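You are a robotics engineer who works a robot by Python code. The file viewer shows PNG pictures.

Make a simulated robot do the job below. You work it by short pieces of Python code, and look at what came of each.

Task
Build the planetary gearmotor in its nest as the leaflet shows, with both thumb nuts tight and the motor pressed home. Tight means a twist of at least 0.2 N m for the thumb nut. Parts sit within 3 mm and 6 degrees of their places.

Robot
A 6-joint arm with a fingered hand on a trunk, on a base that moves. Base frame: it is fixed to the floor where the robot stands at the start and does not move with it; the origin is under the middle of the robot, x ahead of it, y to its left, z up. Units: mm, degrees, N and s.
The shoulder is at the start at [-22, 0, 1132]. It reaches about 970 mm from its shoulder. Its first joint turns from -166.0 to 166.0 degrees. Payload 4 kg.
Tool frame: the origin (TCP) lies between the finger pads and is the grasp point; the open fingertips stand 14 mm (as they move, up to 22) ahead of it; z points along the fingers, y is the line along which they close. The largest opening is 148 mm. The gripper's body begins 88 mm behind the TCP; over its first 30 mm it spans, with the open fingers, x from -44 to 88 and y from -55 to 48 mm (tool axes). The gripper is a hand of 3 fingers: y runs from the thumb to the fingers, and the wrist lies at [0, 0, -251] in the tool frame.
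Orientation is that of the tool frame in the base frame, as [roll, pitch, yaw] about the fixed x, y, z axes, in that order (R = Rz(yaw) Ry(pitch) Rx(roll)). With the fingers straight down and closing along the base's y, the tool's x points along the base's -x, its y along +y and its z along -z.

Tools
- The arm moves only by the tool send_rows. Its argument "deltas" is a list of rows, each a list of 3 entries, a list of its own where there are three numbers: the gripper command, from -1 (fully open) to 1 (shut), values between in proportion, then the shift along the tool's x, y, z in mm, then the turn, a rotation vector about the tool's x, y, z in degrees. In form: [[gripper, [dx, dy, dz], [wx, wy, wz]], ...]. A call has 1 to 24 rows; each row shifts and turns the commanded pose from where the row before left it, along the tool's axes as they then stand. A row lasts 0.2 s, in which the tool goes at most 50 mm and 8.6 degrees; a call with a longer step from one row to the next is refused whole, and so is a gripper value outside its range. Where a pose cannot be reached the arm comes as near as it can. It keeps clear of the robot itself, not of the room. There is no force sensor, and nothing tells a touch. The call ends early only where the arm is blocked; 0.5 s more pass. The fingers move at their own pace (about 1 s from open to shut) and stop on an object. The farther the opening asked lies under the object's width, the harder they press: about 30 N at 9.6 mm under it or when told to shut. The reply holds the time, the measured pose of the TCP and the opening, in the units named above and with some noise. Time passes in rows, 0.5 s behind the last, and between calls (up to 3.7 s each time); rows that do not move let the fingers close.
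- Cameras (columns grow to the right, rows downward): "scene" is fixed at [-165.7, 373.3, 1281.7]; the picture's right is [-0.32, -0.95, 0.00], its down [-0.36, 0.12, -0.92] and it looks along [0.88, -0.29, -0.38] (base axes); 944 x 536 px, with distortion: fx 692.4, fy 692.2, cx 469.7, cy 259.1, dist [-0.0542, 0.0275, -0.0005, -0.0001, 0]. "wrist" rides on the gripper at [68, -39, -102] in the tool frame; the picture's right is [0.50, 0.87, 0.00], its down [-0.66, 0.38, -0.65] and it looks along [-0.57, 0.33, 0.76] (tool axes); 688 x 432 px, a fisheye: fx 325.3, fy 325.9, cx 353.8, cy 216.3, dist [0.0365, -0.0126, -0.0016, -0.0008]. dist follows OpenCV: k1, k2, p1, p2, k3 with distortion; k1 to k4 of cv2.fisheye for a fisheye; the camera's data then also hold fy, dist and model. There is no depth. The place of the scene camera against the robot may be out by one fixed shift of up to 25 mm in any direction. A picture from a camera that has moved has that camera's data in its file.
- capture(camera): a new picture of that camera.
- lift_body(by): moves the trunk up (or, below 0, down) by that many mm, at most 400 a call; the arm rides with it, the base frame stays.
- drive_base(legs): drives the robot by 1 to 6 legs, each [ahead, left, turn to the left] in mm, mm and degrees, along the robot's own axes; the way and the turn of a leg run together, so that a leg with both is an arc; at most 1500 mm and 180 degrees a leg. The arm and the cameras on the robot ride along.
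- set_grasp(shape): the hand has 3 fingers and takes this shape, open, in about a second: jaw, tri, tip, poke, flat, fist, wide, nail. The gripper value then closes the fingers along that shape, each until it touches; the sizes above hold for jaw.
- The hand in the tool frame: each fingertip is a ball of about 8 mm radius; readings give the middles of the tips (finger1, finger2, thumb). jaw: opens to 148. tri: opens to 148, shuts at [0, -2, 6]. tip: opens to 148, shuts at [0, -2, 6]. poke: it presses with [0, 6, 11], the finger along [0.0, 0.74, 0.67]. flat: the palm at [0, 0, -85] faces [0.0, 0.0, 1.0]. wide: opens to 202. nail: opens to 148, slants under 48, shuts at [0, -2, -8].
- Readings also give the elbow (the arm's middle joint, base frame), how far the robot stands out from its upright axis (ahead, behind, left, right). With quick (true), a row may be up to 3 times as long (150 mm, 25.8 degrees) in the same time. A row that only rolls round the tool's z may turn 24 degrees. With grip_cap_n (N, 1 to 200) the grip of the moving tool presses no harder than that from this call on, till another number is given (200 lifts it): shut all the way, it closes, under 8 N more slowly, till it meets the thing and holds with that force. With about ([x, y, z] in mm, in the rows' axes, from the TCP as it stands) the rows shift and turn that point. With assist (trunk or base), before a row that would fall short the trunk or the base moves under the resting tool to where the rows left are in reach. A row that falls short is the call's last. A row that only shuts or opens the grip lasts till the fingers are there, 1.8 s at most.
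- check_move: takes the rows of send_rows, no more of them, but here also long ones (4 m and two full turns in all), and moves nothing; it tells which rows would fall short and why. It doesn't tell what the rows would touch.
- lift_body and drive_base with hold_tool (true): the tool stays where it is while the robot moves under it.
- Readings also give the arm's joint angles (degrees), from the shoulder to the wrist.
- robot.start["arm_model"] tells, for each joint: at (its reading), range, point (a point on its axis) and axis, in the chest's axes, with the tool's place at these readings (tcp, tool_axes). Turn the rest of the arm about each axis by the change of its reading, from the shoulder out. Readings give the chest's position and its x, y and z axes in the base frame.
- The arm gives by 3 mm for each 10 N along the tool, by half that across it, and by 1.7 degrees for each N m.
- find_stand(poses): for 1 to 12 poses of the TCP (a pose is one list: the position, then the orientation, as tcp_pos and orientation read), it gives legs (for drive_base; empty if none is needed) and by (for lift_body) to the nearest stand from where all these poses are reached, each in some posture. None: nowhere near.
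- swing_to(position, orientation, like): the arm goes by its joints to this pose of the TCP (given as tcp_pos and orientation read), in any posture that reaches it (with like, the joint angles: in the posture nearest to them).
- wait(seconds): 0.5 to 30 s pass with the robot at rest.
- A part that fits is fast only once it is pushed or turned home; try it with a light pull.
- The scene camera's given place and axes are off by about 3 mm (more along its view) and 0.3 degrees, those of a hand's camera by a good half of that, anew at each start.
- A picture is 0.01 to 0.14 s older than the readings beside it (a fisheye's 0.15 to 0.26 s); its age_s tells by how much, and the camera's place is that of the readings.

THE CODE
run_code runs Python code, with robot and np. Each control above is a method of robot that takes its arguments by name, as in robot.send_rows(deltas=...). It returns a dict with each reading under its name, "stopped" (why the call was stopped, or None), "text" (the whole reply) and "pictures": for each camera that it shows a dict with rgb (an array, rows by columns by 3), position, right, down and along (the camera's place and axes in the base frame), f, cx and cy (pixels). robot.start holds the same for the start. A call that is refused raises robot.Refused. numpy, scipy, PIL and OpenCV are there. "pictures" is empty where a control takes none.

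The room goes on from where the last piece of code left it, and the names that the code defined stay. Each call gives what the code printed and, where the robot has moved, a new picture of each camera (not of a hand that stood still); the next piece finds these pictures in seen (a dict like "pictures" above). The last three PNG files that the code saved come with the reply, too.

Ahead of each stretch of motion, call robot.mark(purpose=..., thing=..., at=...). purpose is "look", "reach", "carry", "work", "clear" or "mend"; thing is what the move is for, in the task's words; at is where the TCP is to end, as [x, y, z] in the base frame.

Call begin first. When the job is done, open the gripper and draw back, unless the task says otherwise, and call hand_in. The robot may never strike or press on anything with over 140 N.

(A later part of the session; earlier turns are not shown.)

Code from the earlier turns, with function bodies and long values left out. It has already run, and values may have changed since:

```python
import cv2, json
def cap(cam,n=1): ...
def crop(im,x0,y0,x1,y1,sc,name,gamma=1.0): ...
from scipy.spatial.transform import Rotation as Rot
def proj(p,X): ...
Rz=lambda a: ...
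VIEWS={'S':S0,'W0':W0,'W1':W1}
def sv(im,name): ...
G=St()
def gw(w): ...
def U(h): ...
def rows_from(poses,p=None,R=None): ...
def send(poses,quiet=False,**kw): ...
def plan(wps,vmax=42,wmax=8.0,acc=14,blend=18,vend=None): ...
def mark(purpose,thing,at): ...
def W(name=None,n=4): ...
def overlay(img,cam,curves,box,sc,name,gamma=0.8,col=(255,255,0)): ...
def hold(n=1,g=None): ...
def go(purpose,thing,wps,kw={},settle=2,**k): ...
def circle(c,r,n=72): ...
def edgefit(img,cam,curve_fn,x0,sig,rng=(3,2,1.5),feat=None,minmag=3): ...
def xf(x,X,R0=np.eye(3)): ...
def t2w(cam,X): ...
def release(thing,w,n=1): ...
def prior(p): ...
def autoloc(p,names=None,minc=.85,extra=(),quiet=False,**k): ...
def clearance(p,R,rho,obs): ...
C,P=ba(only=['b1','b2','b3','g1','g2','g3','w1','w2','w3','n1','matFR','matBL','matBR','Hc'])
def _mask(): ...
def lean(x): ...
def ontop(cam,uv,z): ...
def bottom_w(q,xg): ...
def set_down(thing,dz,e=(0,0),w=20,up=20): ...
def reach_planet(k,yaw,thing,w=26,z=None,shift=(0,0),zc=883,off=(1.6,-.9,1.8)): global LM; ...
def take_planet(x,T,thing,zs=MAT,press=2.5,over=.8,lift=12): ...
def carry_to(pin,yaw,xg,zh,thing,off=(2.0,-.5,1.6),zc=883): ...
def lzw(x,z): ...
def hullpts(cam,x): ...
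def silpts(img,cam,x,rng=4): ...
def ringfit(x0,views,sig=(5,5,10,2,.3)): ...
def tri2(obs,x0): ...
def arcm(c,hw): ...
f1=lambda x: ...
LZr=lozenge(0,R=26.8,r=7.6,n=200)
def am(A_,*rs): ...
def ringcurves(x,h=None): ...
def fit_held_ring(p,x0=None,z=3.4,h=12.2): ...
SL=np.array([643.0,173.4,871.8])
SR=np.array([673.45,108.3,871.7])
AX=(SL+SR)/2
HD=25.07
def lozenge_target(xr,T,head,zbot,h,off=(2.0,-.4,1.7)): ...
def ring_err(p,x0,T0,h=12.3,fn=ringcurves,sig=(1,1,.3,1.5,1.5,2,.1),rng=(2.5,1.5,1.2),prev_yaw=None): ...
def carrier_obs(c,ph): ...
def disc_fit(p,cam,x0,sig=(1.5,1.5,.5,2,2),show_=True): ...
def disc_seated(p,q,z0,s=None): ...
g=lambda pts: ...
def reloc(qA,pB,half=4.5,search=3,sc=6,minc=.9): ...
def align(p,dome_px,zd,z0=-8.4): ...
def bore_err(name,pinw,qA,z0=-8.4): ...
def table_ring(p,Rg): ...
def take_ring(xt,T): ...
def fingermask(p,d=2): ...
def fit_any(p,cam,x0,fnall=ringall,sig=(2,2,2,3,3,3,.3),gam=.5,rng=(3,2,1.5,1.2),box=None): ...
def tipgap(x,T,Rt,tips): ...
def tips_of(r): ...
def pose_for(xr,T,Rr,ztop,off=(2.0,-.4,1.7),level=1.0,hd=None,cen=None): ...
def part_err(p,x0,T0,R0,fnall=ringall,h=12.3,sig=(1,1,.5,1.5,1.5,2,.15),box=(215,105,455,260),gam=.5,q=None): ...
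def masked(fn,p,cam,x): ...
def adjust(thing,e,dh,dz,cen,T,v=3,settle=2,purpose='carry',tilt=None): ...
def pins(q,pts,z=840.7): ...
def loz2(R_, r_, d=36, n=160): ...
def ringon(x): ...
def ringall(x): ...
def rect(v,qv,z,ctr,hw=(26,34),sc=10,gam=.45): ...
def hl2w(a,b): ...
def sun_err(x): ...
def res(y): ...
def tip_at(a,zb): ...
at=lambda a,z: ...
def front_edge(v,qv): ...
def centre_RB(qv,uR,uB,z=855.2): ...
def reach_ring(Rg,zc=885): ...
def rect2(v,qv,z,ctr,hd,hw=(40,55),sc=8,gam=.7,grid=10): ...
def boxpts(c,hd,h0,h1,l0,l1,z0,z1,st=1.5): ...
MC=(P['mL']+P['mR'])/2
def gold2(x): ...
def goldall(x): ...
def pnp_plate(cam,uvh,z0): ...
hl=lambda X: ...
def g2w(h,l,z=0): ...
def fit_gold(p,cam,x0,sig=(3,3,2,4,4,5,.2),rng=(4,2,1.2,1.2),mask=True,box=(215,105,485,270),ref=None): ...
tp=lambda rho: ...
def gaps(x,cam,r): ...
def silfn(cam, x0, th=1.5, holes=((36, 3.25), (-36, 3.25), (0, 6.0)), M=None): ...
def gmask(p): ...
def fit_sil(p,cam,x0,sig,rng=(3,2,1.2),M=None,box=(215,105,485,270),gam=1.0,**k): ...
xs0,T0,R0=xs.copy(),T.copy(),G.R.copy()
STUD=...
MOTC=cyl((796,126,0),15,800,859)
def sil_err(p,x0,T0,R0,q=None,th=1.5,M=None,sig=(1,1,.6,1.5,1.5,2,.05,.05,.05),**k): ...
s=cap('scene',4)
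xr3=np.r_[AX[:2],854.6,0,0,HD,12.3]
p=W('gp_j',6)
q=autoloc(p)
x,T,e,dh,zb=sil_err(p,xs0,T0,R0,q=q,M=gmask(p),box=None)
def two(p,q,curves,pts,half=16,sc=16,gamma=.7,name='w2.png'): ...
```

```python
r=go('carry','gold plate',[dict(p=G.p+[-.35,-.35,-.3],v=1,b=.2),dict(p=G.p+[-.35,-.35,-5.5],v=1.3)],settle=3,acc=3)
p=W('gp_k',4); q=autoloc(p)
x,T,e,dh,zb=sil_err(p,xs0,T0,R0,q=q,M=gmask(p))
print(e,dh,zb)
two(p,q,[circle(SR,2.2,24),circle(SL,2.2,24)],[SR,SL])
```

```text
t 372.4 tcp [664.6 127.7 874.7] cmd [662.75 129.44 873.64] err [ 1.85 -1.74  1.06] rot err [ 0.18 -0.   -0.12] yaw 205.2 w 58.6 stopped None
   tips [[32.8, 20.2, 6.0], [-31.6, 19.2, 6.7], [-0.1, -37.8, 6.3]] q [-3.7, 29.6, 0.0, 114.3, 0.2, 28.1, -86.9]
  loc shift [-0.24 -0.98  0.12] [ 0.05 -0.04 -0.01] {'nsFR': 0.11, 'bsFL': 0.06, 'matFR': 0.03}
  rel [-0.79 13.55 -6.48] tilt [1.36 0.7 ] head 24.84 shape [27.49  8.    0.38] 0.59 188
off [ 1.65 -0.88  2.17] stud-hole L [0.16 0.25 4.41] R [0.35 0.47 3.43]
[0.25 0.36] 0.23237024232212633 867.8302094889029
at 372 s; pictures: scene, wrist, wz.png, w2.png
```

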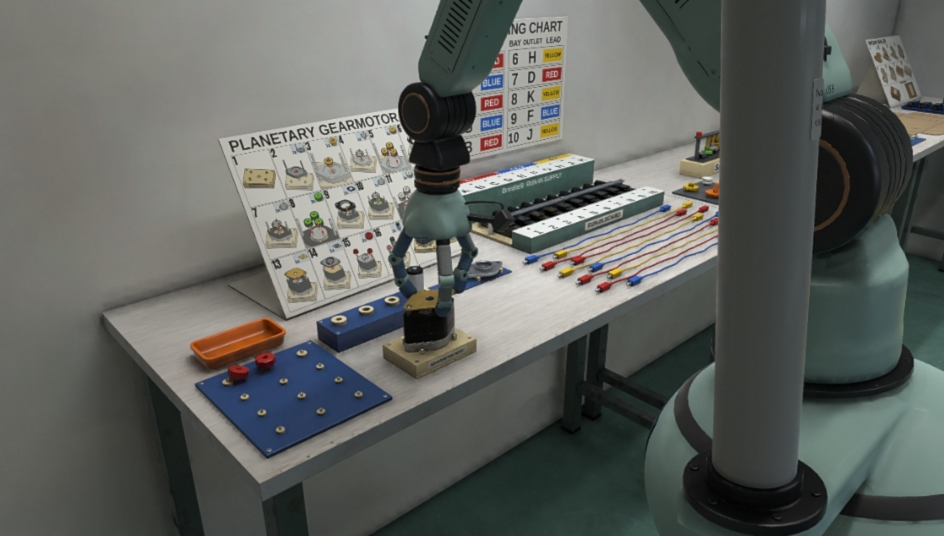

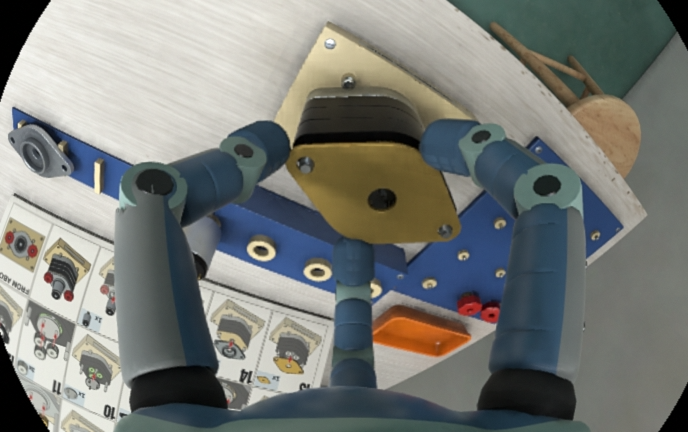

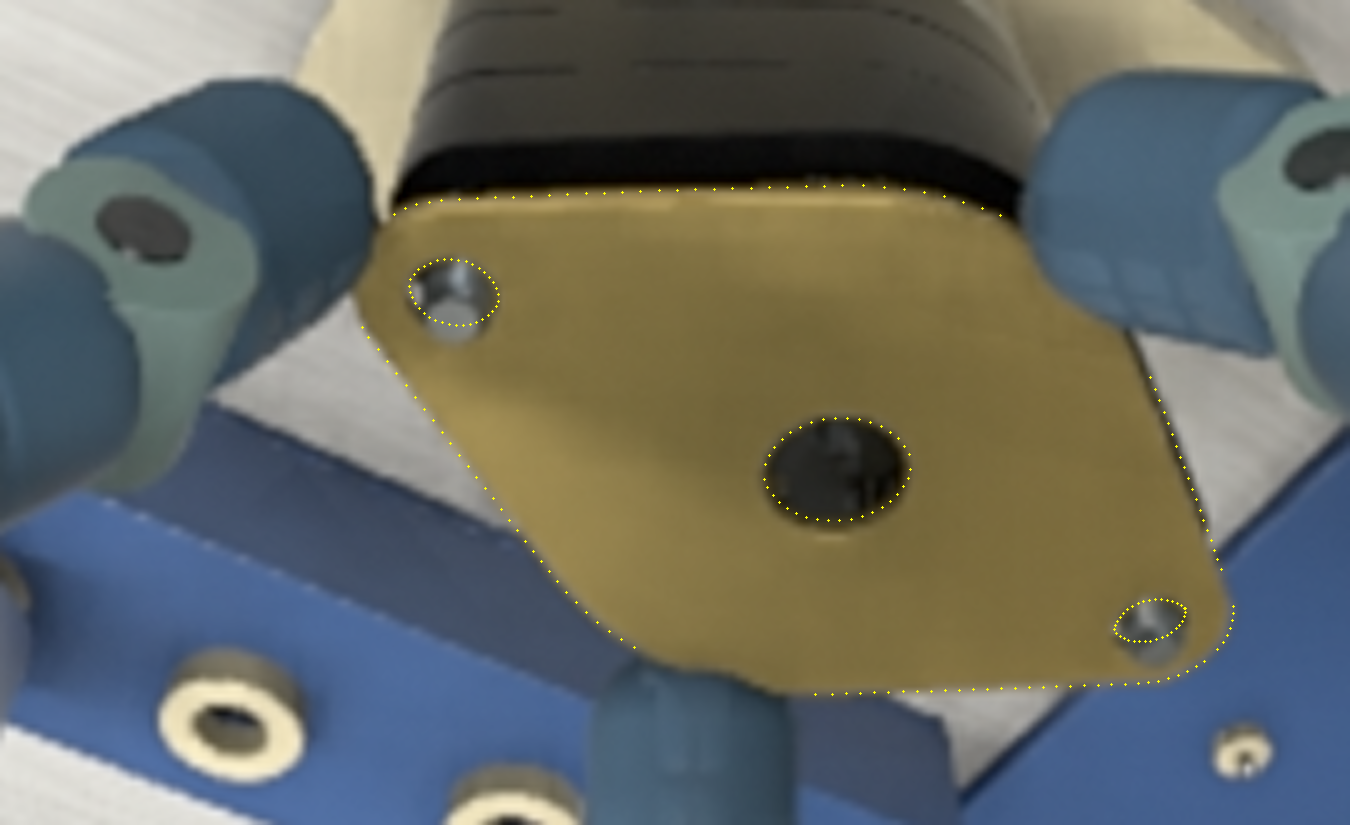

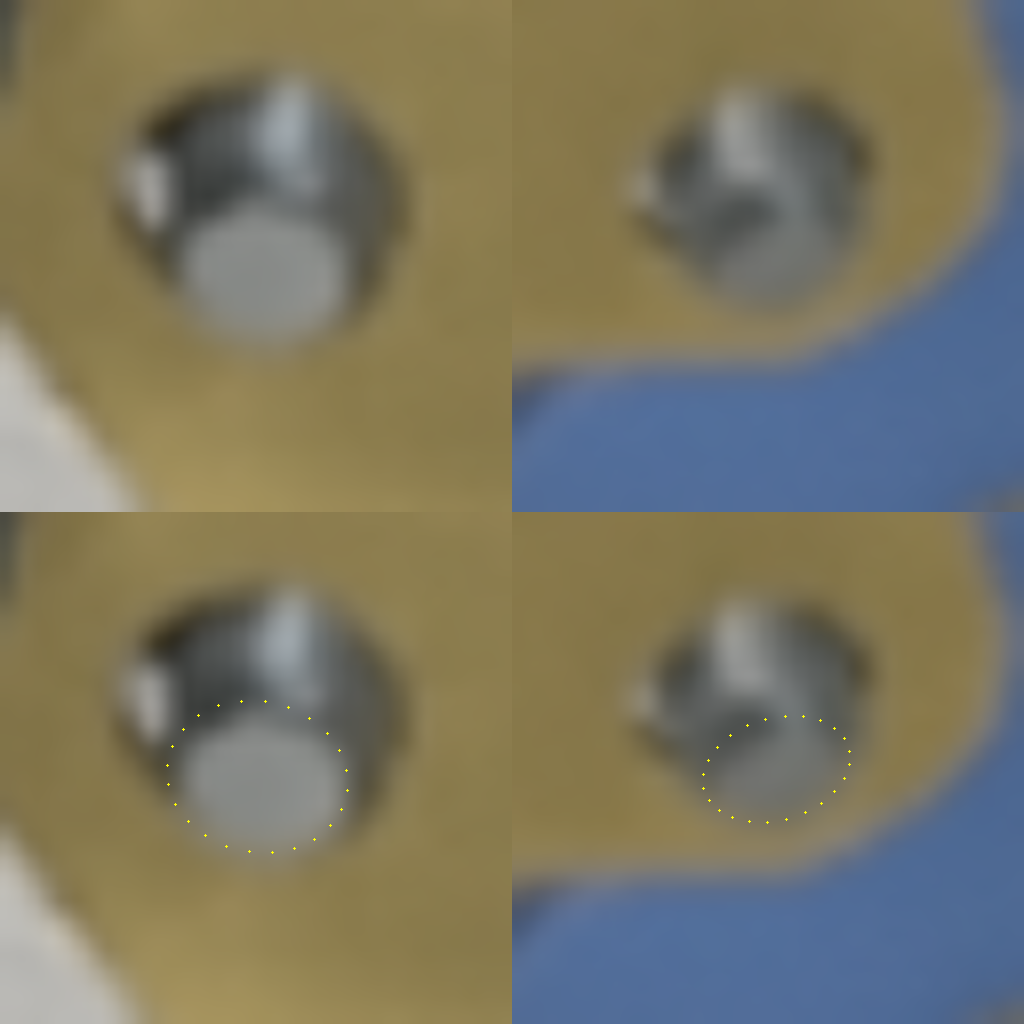

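```python
r=go('carry','gold plate',[dict(p=G.p+[0,0,-10.5],v=2.5)],settle=1,acc=3)
r=release('gold plate',68,2)
r=go('clear','gold plate',[dict(p=G.p+[0,0,32],v=14)],settle=3,acc=8)
p=W('gp_l',5); q=autoloc(p)
xx=np.r_[AX[:2],856.1,0,0,HD,27.08,7.95,.2]
overlay(p['f32'],q,[xf(xx,loz2(27.08,7.95)),circle(SR,2.2,16),circle(SL,2.2,16)],(270,60,460,240),6,'w2.png',gamma=.7)
s=cap('scene',4); overlay(s['f32'],C['S'],[xf(xx,loz2(27.08,7.95))[::3],circle(SL,2.9,12),circle(SR,2.9,12)],(385,265,475,355),10,'s2.png',gamma=.7)
```

```text
t 374.1 tcp [664.9 127.4 865. ] cmd [662.75 129.44 863.14] err [ 2.15 -2.04  1.86] rot err [ 0.18 -0.   -0.12] yaw 205.2 w 58.2 stopped None
   tips [[32.4, 19.3, 7.1], [-30.4, 18.4, 6.2], [-0.1, -37.8, 6.3]] q [-3.7, 30.9, 0.0, 114.1, 0.3, 26.9, -87.1]
t 375.2 tcp [664.9 127.3 864.9] cmd [662.75 129.44 863.14] err [ 2.15 -2.14  1.76] rot err [ 0.18 -0.   -0.12] yaw 205.2 w 67.4 stopped None
   tips [[36.7, 21.5, 6.0], [-36.0, 21.8, 6.3], [-0.2, -41.2, 5.7]] q [-3.7, 30.9, 0.0, 114.1, 0.2, 26.9, -87.0]
t 376.7 tcp [664.2 128.2 894.4] cmd [662.75 129.44 895.14] err [ 1.45 -1.24 -0.74] rot err [ 0.18 -0.   -0.12] yaw 205.2 w 67.9 stopped None
   tips [[36.7, 21.5, 6.0], [-36.0, 21.8, 6.3], [-0.2, -41.2, 5.7]] q [-3.8, 27.0, 0.0, 114.3, 0.2, 30.6, -86.9]
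  loc shift [-0.25 -1.04 -1.12] [ 0.07 -0.09 -0.06] {'nsFR': 0.09, 'nsBR': 0.13, 'bsFL': 0.14, 'matFR': 0.22}
at 377 s; pictures: scene, wrist, w2.png, s2.png
```

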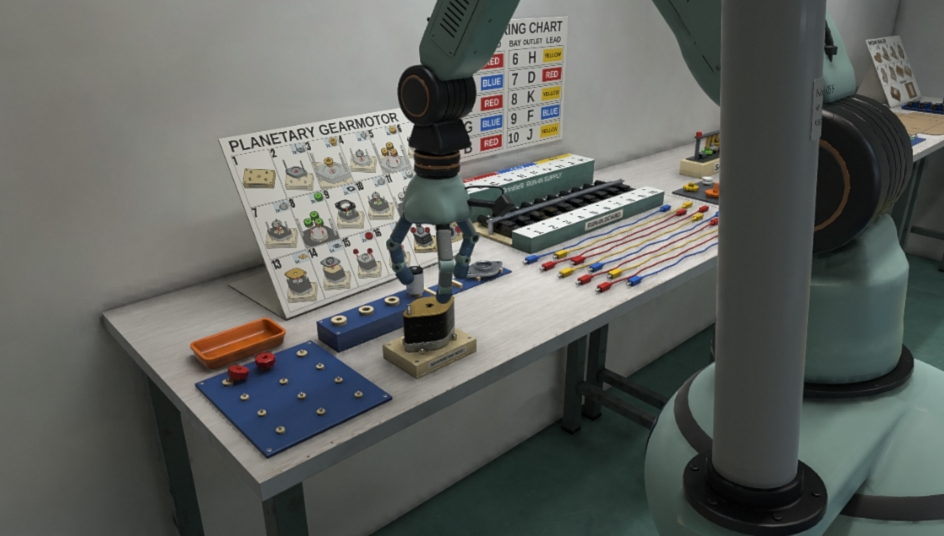

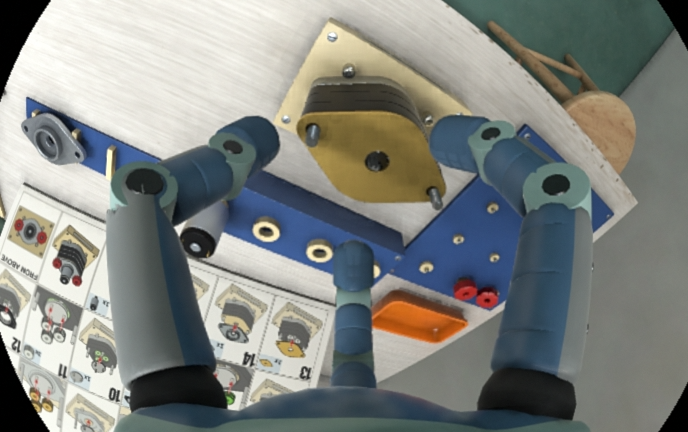

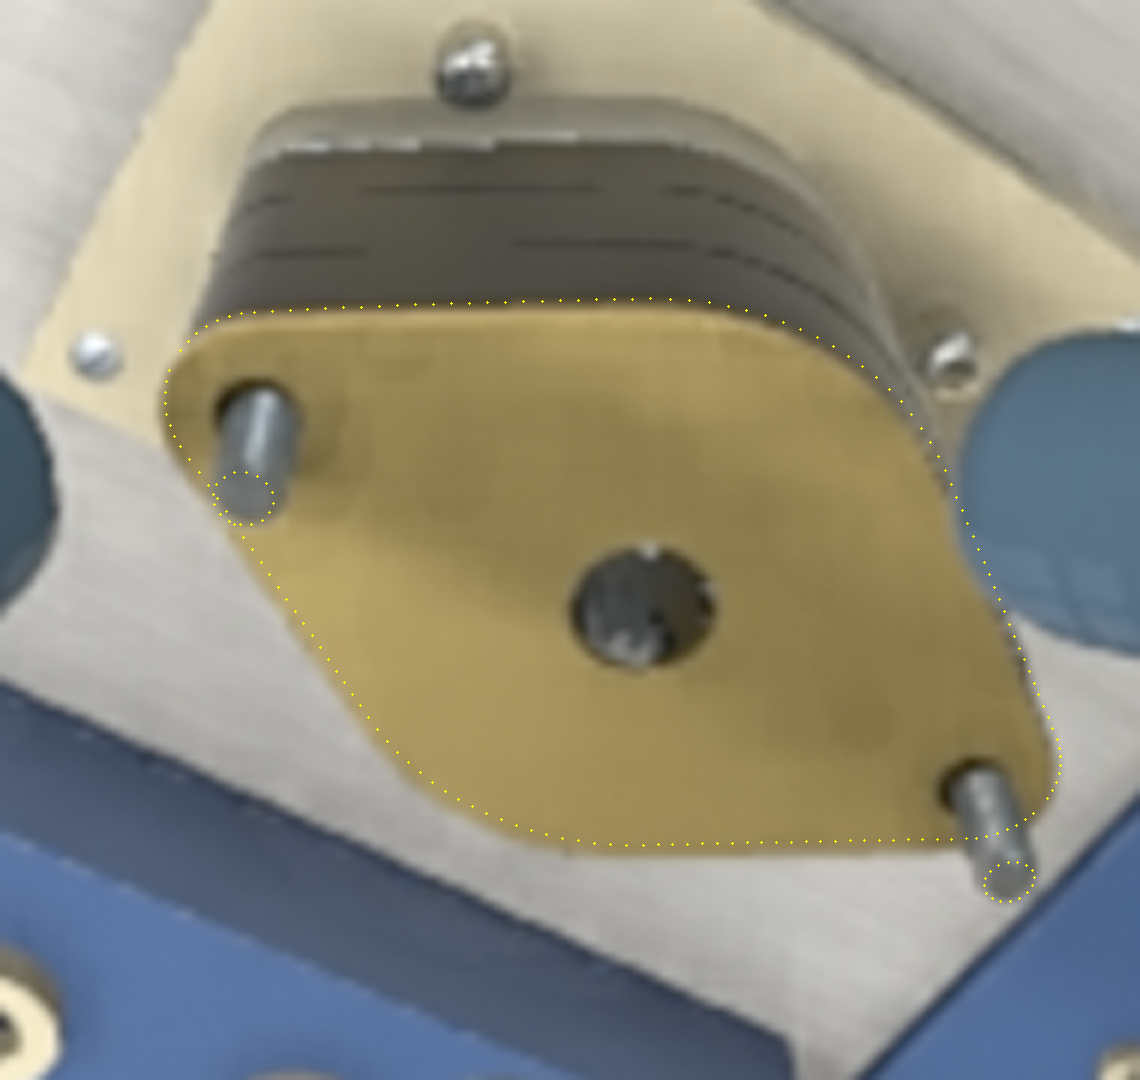

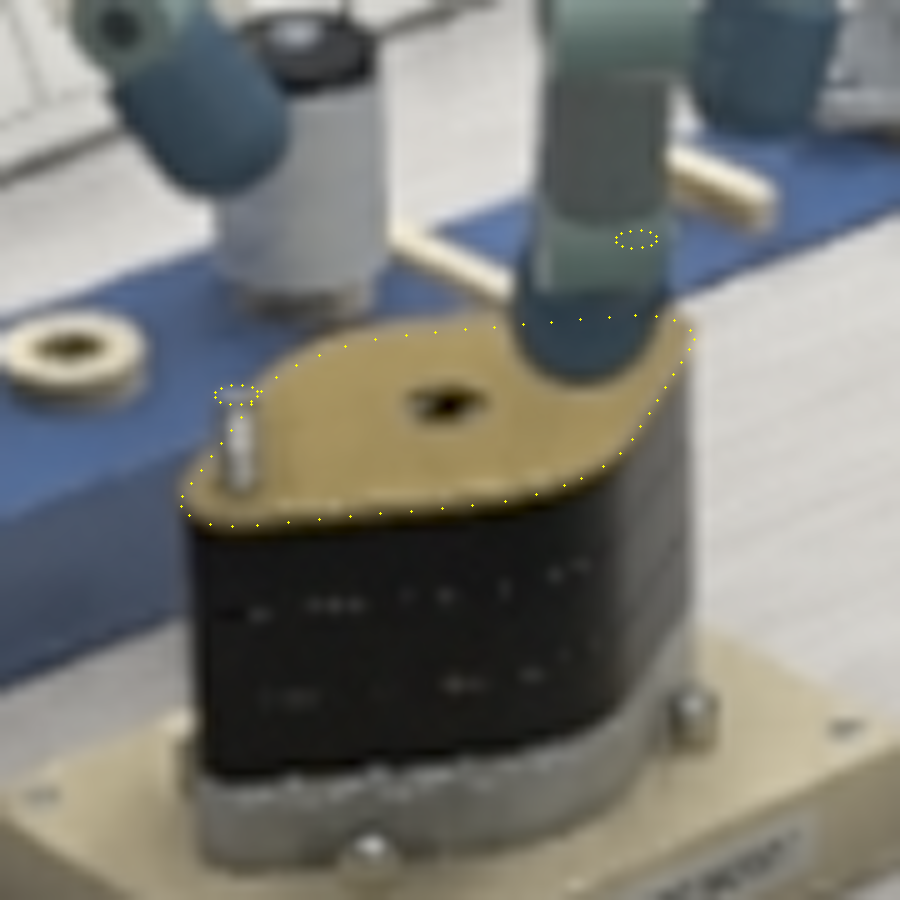

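```python
M=np.zeros((432,688),np.uint8); cv2.fillPoly(M,[np.array([(415,118),(470,118),(470,185),(437,185)])],1)
xx2,T,R,head=fit_sil(p,q,xx,(.5,.5,2,2,2,1,.1,.1,.1),M=M,holes=((0,6.0),),box=(270,60,460,240)); print(xx2)
for k in ('gp_l','gp_k'):
    crop(VIEWS[k]['f32'],0,90,130,200,7,k+'.png',.8)
```

```text
rel [ -0.11  13.7  -37.9 ] tilt [0.76 1.25] head 23.85 shape [27.08  8.13  0.53] 0.46 147
[658.68 141.05 858.18  -1.39   0.49  23.86  27.08   8.13   0.53]
at 377 s; pictures: wz.png, gp_l.png, gp_k.png
```

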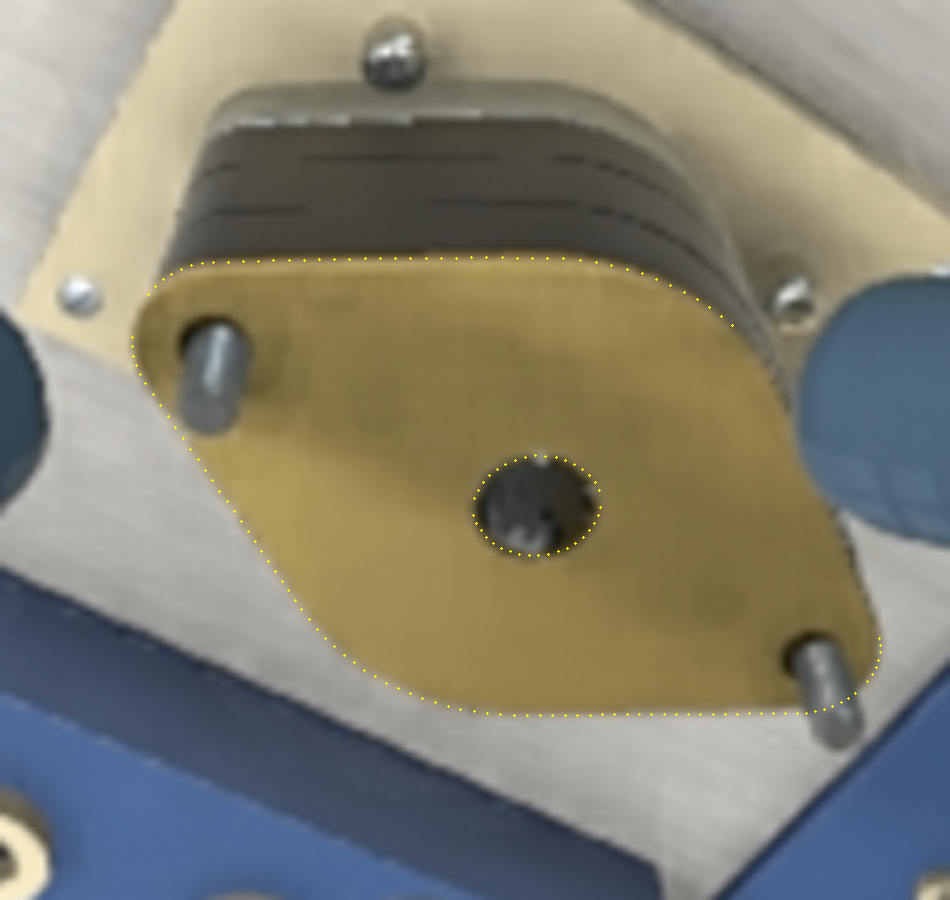

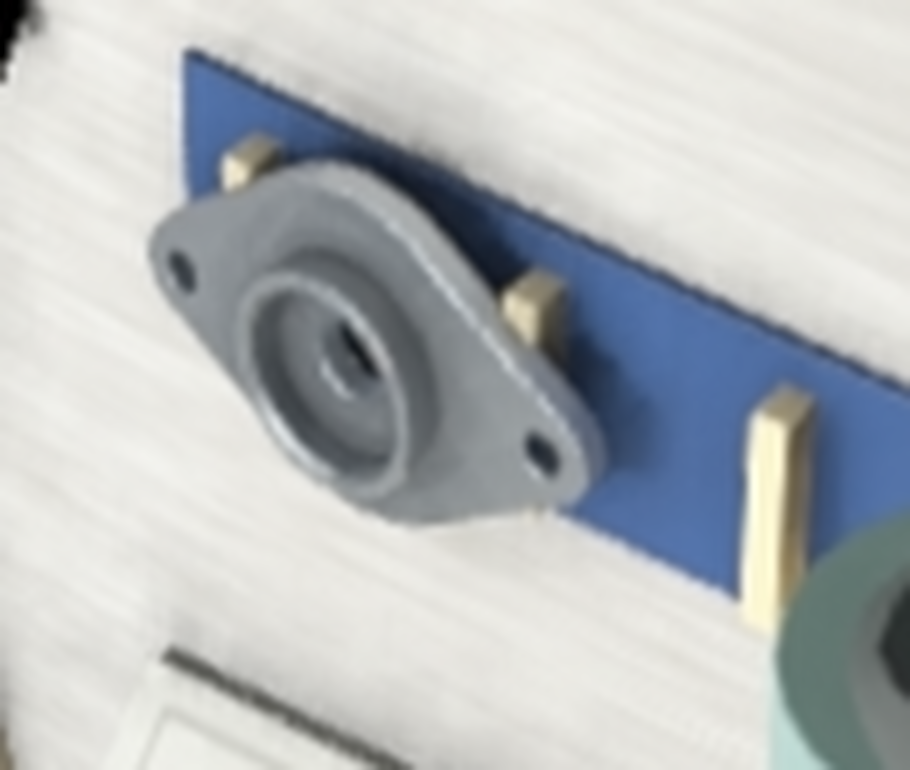

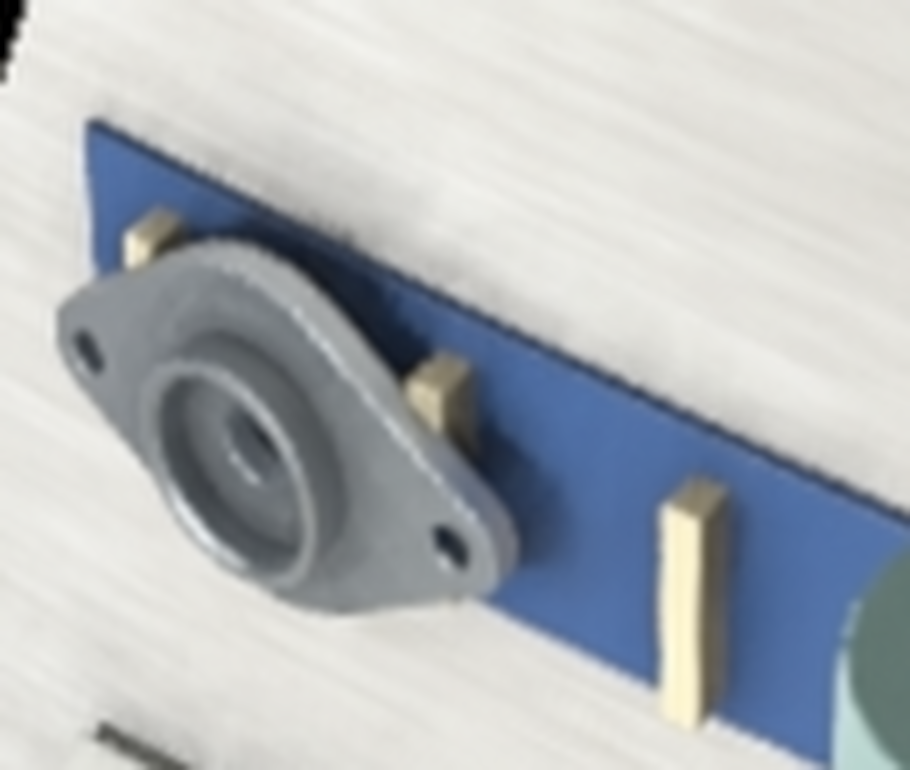

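```python
print(MC,[k for k in VIEWS if k.startswith('gp')])
def mpcurves(x):
    # x: pose6 (top face centre), R, r, th, rb, hb, rs
    O=loz2(x[6],x[7])
    return [xf(x,O),xf(x,O-[0,0,x[8]]),xf(x,circle((0,36,0),3.4,30)),xf(x,circle((0,-36,0),3.4,30)),xf(x,circle((0,0,x[10]),x[9],60)),xf(x,circle((0,0,x[10]),x[11],60)),xf(x,circle((0,0,0),x[9],60))]
xm=np.array([897.7,-23.5,795.6,0,0,24.5,27,8,5,17,7,14.])
ims=[]
for k in ('gp_l','gp_k','gp_h'):
    pk=VIEWS[k]; qk=autoloc(pk,quiet=True) if k!='gp_h' else prior(pk)
    u=proj(qk,xm[None,:3])[0].astype(int); box=(max(0,u[0]-55),u[1]-55,max(0,u[0]-55)+110,u[1]+55) if k!='gp_h' else (100,120,290,250)
    overlay(pk['f32'],qk,[c_[::2] for c_ in mpcurves(xm)],box,9 if k!='gp_h' else 6,k+'.png')
```

```text
[897.7  -23.52 794.94] ['gp_h', 'gp_g', 'gp_o', 'gp_p', 'gp_g2', 'gp_l', 'gp_d', 'gp_e', 'gp_f', 'gp_i', 'gp_j', 'gp_k']
at 377 s; pictures: gp_l.png, gp_k.png, gp_h.png
```

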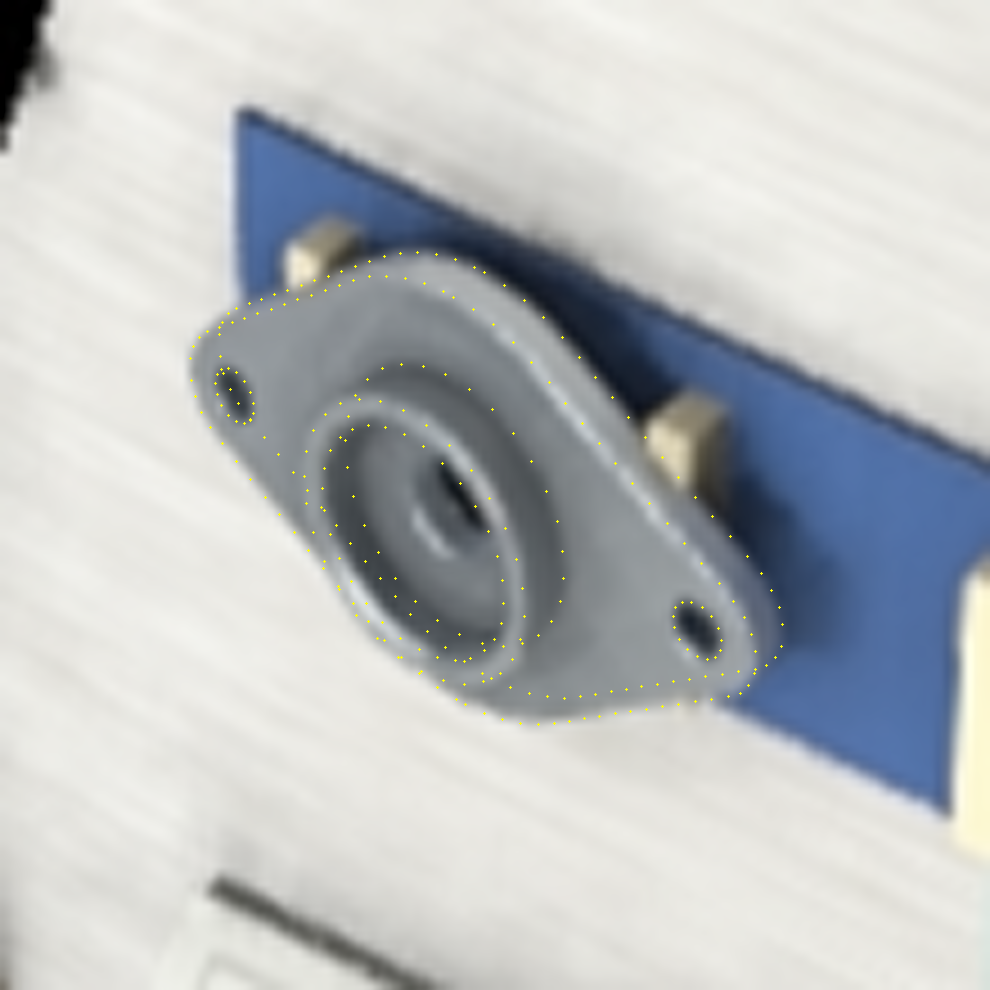

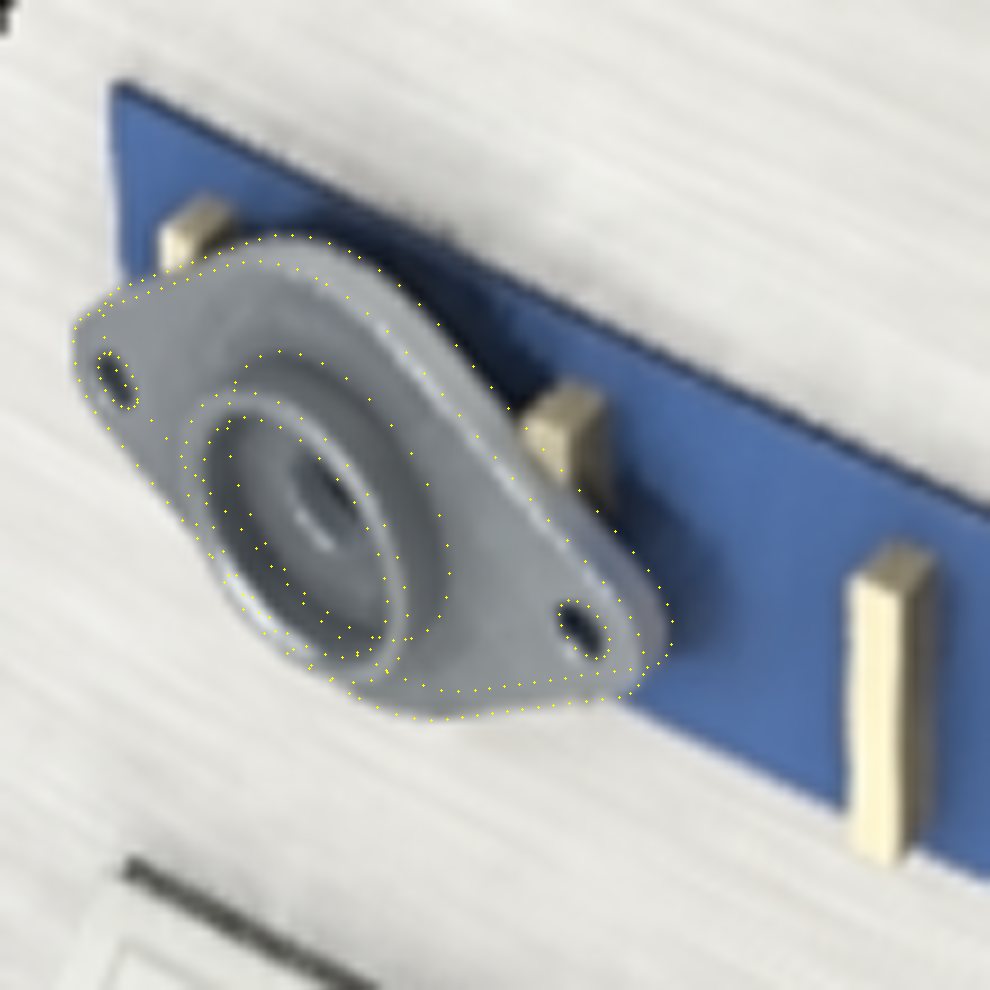

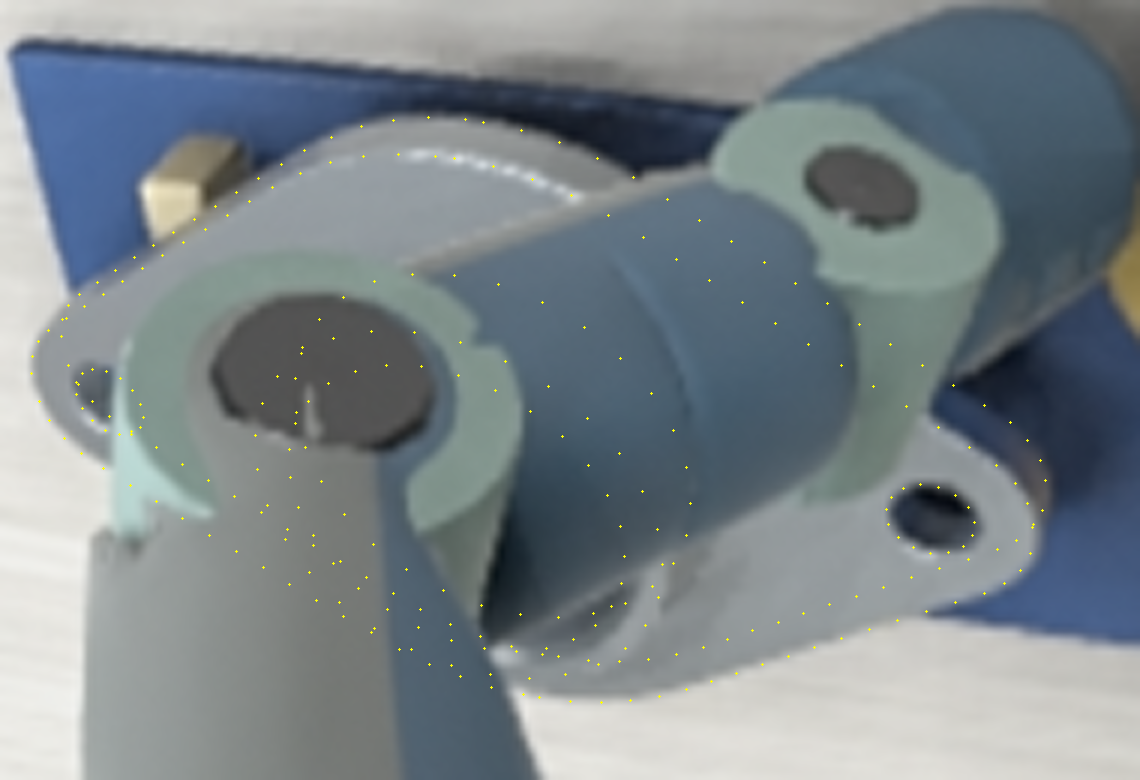

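```python
pk=VIEWS['gp_h']; qk=prior(pk)
for nm,uv,z in (('plug',(52,140),785),('boardcorner',(42,232),781),('board2',(108,325),781),('trayFR',(102,127),783),('leaflet',(205,292),781)):
    X=ontop(qk,np.array(uv,float),z); X=np.array(X).ravel(); print(nm,X.round(1),(Rz(-24.5)@(X-xm[:3])).round(1))
MH=24.5
Tg=xm[:3]+Rz(MH)@np.array([0,-13.2,0])+[0,0,-2.5+6.2]
cg=Tg-np.array([2.3,-.4,1.4]); print(cg)
wps=[dict(p=[790,30,885],yaw=MH+180,w=72,b=60),dict(p=cg+[0,0,50],b=20),dict(p=cg+[0,0,16],v=16)]
ps=plan(wps); print(len(ps))
print(robot.check_move(deltas=rows_from(ps+[(cg,ps[-1][1],ps[-1][2])]))['text'][:400])
for P_,R_,g_ in ps: print(P_.round(0),clearance(P_+[1.7,-.5,1.4],R_,44,dict(STUD,mot=MOTC,far=np.array([P_+[0,150,0]]))))
```

```text
plug [ 918.1 -109.   785. ] [-16.9 -86.3 -10.6]
boardcorner [1025.1 -129.8  781. ] [  71.8 -149.6  -14.6]
board2 [1149.9  -65.   781. ] [ 212.3 -142.4  -14.6]
trayFR [894.  -76.8 783. ] [-25.5 -47.  -12.6]
leaflet [994.8  12.4 781. ] [103.2  -7.6 -14.6]
[900.87 -35.11 797.9 ]
12
every row is in reach
fingertips at the last pose, as now bent (base frame): [[861.0, -32.0, 793.0], [926.0, -2.0, 793.0], [919.0, -73.0, 793.0]]
[673. 122. 894.] (np.float64(30.1), 'SR')
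[692. 107. 893.] (np.float64(21.1), 'SR')
[720.  85. 891.] (np.float64(14.8), 'SR')
[750.  61. 888.] (np.float64(20.2), 'mot')
[781.  38. 884.] (np.float64(32.5), 'mot')
[813.  17. 876.] (np.float64(61.0), 'mot')
[845.  -2. 867.] (np.float64(94.1), 'mot')
[875. -20. 857.] (np.float64(100.8), 'far')
[894. -31. 848.] (np.float64(100.8), 'far')
[900. -35. 838.] (np.float64(100.8), 'far')
[901. -35. 824.] (np.float64(100.8), 'far')
[901. -35. 814.] (np.float64(100.8), 'far')
at 377 s; pictures: scene, wrist
```

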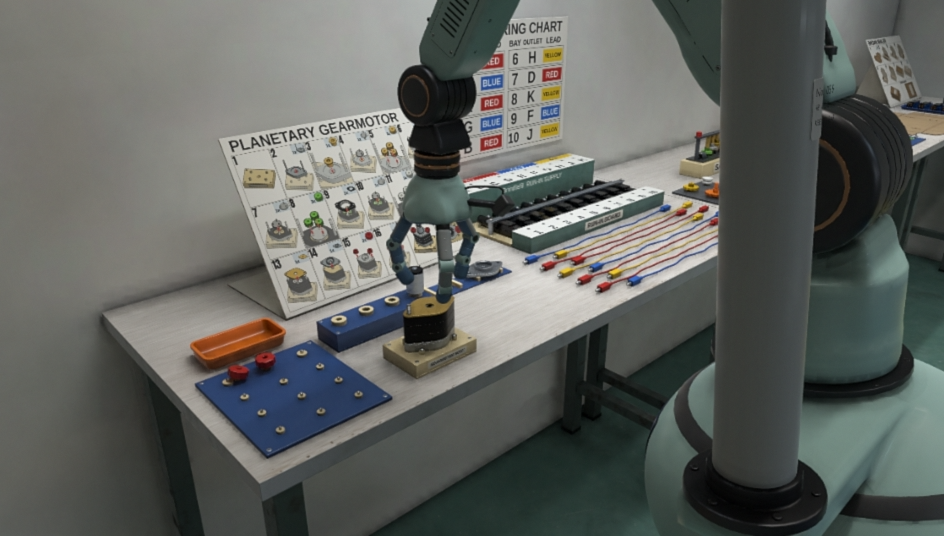

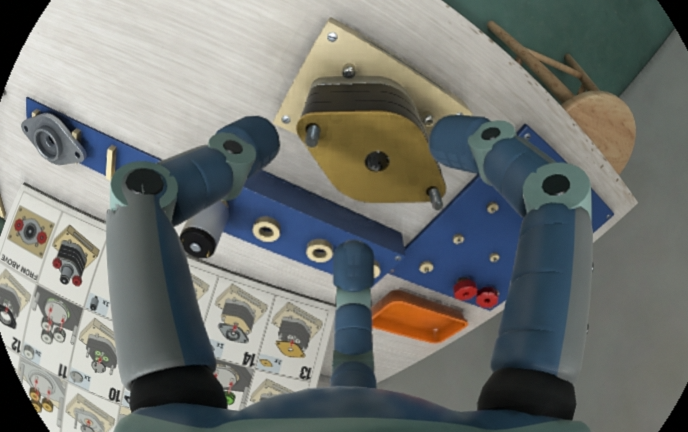

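```python
r=go('reach','motor plate',wps,settle=3,kw=dict(grip_cap_n=200))
p=W('mp_a',5); q=prior(p)
overlay(p['f32'],q,[c_[::2] for c_ in mpcurves(xm)],(230,90,480,260),5,'wz.png')
```

```text
t 379.8 tcp [903.2 -34.7 813.6] cmd [900.87 -35.11 813.9 ] err [ 2.33  0.41 -0.3 ] rot err [0.27 0.12 0.2 ] yaw 204.5 w 71.9 stopped None
   tips [[38.8, 21.8, 6.4], [-37.7, 21.8, 5.5], [-0.2, -42.9, 5.5]] q [19.6, 57.9, 0.0, 65.1, 3.3, 50.3, -111.6]
at 380 s; pictures: scene, wrist, wz.png
```

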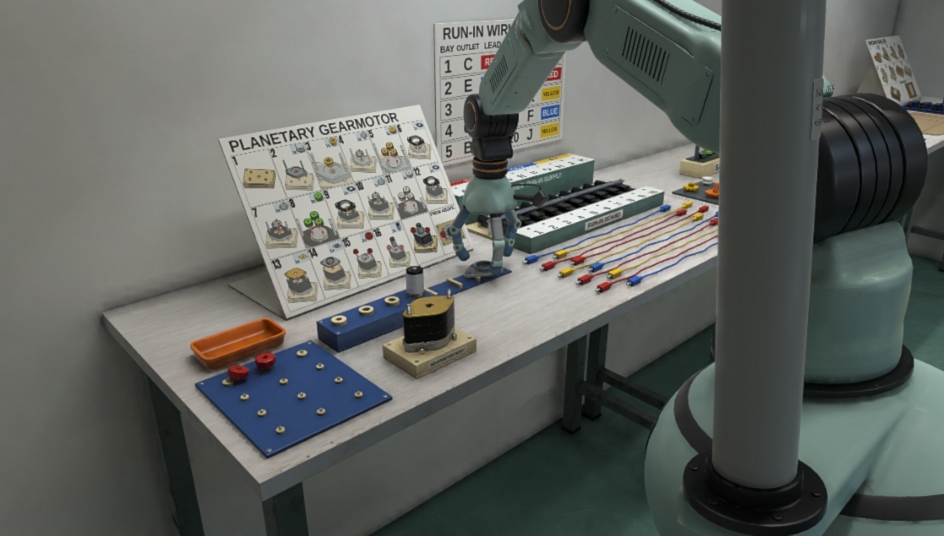

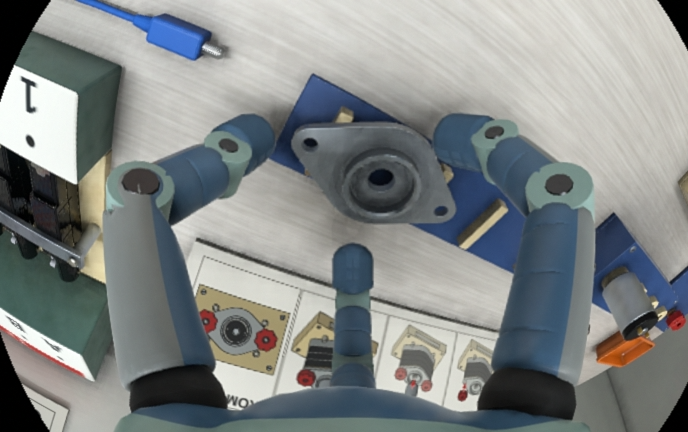

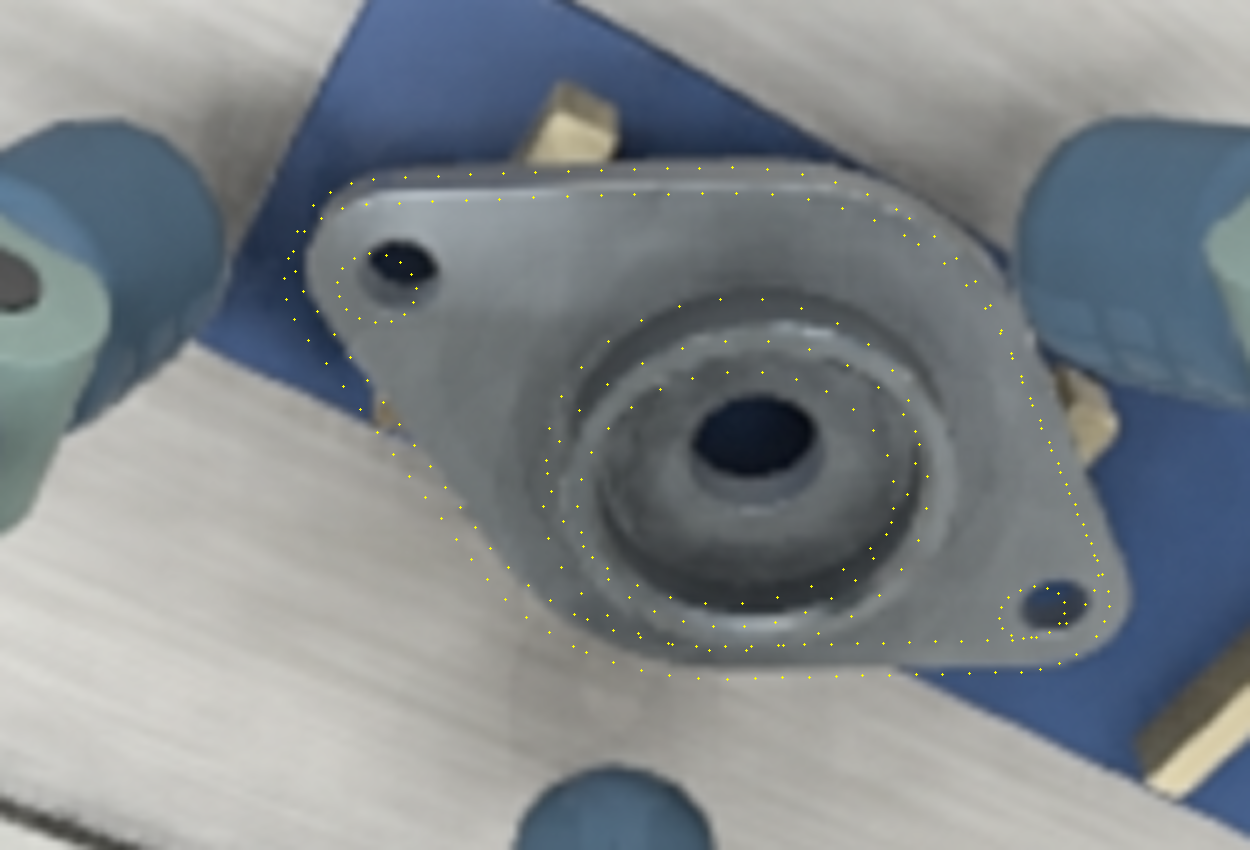

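```python
def mpfn(cam,x0,M=None,holes=True):
    Rm=Rot.from_rotvec(np.radians(x0[3:6])).as_matrix(); cl=Rm.T@(cam['position']-x0[:3])
    O=loz2(x0[6],x0[7]); t=np.roll(O,-1,0)-np.roll(O,1,0); n=np.c_[t[:,1],-t[:,0],0*t[:,0]]; n*=np.sign((n*O).sum(1))[:,None]; n/=np.linalg.norm(n,axis=1)[:,None]
    def facing(Pn,n): 
        v=cl-Pn; v[:,2]=0; return (v*n).sum(1)/np.linalg.norm(v,axis=1)/np.linalg.norm(n,axis=1)
    fo=facing(O,n); ms=[(fo<-.1)*1.,(fo>.1)*1.]
    for y_ in (36,-36):
        H=circle((0,y_,0),3.4,30); f=facing(H,np.array([0,y_,0])-H); ms.append((f<-.1)*2.*holes)
    H=circle((0,0,0),1,60); f=facing(H*17,H); ms+= [(f>.3)*.5,(f>.4)*0.+(f<-.3)*1.,(f>.3)*.7]
    H=circle((0,0,0),6,40); f=facing(H,-H); ms.append((f<-.1)*1.5)
    def raw(x): return mpcurves(x)+[xf(x,circle((0,0,0),x[12],40))]
    if M is not None:
        for i,c_ in enumerate(raw(x0)):
            uv=np.round(proj(cam,c_)).astype(int); ms[i]=ms[i]*(M[np.clip(uv[:,1],0,431),np.clip(uv[:,0],0,687)]==0)
    return lambda x:list(zip(raw(x),ms))
def fit_mp(p,cam,x0,sig,rng=(3,2,1.2),M=None,box=(230,90,480,260),holes=True):
    x=np.array(x0,float)
    for it in range(2):
        fn=mpfn(cam,x,M,holes); x,e,n=edgefit(p['f32'],cam,fn,x,np.array(sig),rng=rng if it==0 else (1.5,1.2))
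    R=Rot.from_rotvec(np.radians(x[3:6])).as_matrix(); head=np.degrees(np.arctan2(R[1,0],R[0,0])); T=t2w(cam,[0,0,0])
    print('  rel',(Rz(-head)@(x[:3]-T)).round(2),'tilt',np.degrees(Rz(-head)@R[:,2])[:2].round(2),'head',round(head,2),'shape',x[6:].round(2),e,n)
    if box: overlay(p['f32'],cam,[c[m>0] for c,m in fn(x)],box,5,'wz.png',gamma=.8)
    return x,T,R,head
x=np.r_[xm,6.5]; x[:2]+=1.9*U(145)[:2]-1.0*U(55)[:2]
x,T,R,head=fit_mp(p,q,x,(2,2,1.5,.5,.5,2,.2,.2,.3,.5,1,.5,.5)); print(x)
x,T,R,head=fit_mp(p,q,x,(2,2,1.5,.5,.5,2,.2,.2,.3,.5,1,.5,.5)); print(x)
```

```text
rel [ -1.94  13.21 -19.85] tilt [0.2  0.12] head 24.27 shape [26.83  7.92  4.55 17.16  6.27 14.22  6.08] 0.25 241
[895.18 -23.43 796.13  -0.16   0.17  24.27  26.83   7.92   4.55  17.16   6.27  14.22   6.08]
  rel [ -1.98  13.2  -19.81] tilt [0.26 0.14] head 24.26 shape [26.85  7.92  4.5  17.16  6.29 14.21  6.08] 0.25 240
[895.15 -23.45 796.18  -0.19   0.23  24.26  26.85   7.92   4.5   17.16   6.29  14.21   6.08]
at 380 s; pictures: wz.png
```

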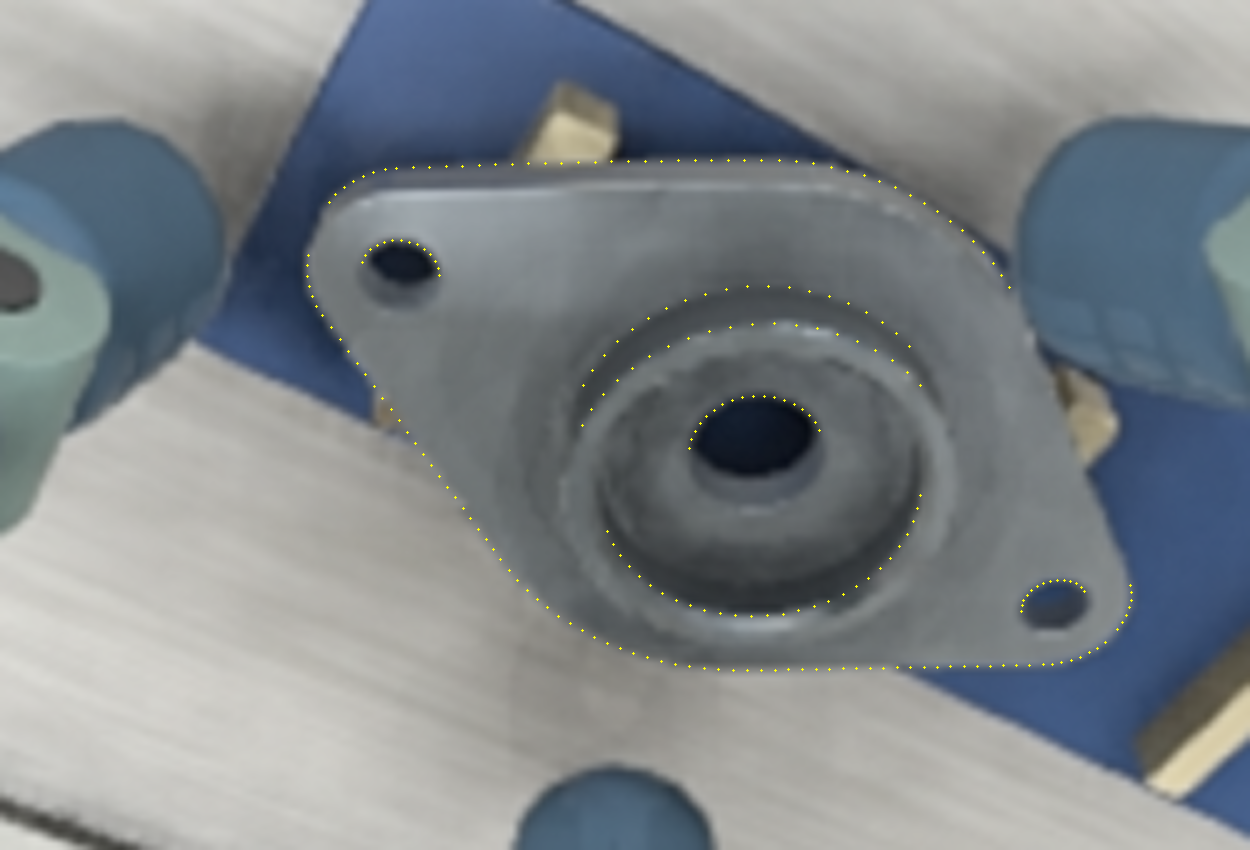

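```python
xm=x.copy(); Tm=T.copy()
d=Rz(head)@np.array([-1.5,-.1,0])
r=go('reach','motor plate',[dict(p=G.p+d+[0,0,-5],w=70,v=6,b=3),dict(p=G.p+d+[0,0,-15.3],w=68,v=5)],settle=1,acc=5)
mark('reach','motor plate',G.p); r=send(hold(1,gw(57))*3,grip_cap_n=7)
p=W('mp_b',4); q=prior(p)
def fm(p):
    M=np.zeros((432,688),np.uint8)
    for poly in ([(240,115),(295,115),(295,150),(288,168),(240,170)],[(413,115),(470,115),(470,180),(441,180),(413,153)],[(328,232),(378,238),(378,270),(328,270)]):
        cv2.fillPoly(M,[np.array(poly)],1)
    return M
x=xm.copy(); x,T,R,head=fit_mp(p,q,x,(2,2,1.5,2,2,2,.02,.02,.05,.05,.05,.05,.05),M=fm(p),box=(215,105,485,270))
```

```text
t 381.1 tcp [901.1 -35.2 799.2] cmd [899.55 -35.82 798.6 ] err [1.55 0.62 0.6 ] rot err [0.27 0.12 0.2 ] yaw 204.5 w 67.9 stopped None
   tips [[37.2, 21.3, 6.0], [-36.1, 20.5, 5.6], [0.2, -42.1, 6.0]] q [19.6, 59.3, 0.0, 65.0, 3.4, 49.0, -111.6]
t 382.2 tcp [901.1 -35.2 799. ] cmd [899.55 -35.82 798.6 ] err [1.55 0.62 0.4 ] rot err [0.27 0.12 0.2 ] yaw 204.5 w 59.3 stopped None
   tips [[32.6, 17.9, 5.8], [-32.3, 17.8, 3.9], [0.3, -35.8, 5.2]] q [19.6, 59.3, 0.0, 65.0, 3.4, 49.0, -111.6]
  rel [-0.51 13.4  -4.71] tilt [-0.52  0.04] head 24.41 shape [26.86  7.92  4.58 17.12  6.29 14.22  6.1 ] 0.3 206
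at 382 s; pictures: scene, wrist, wz.png
```

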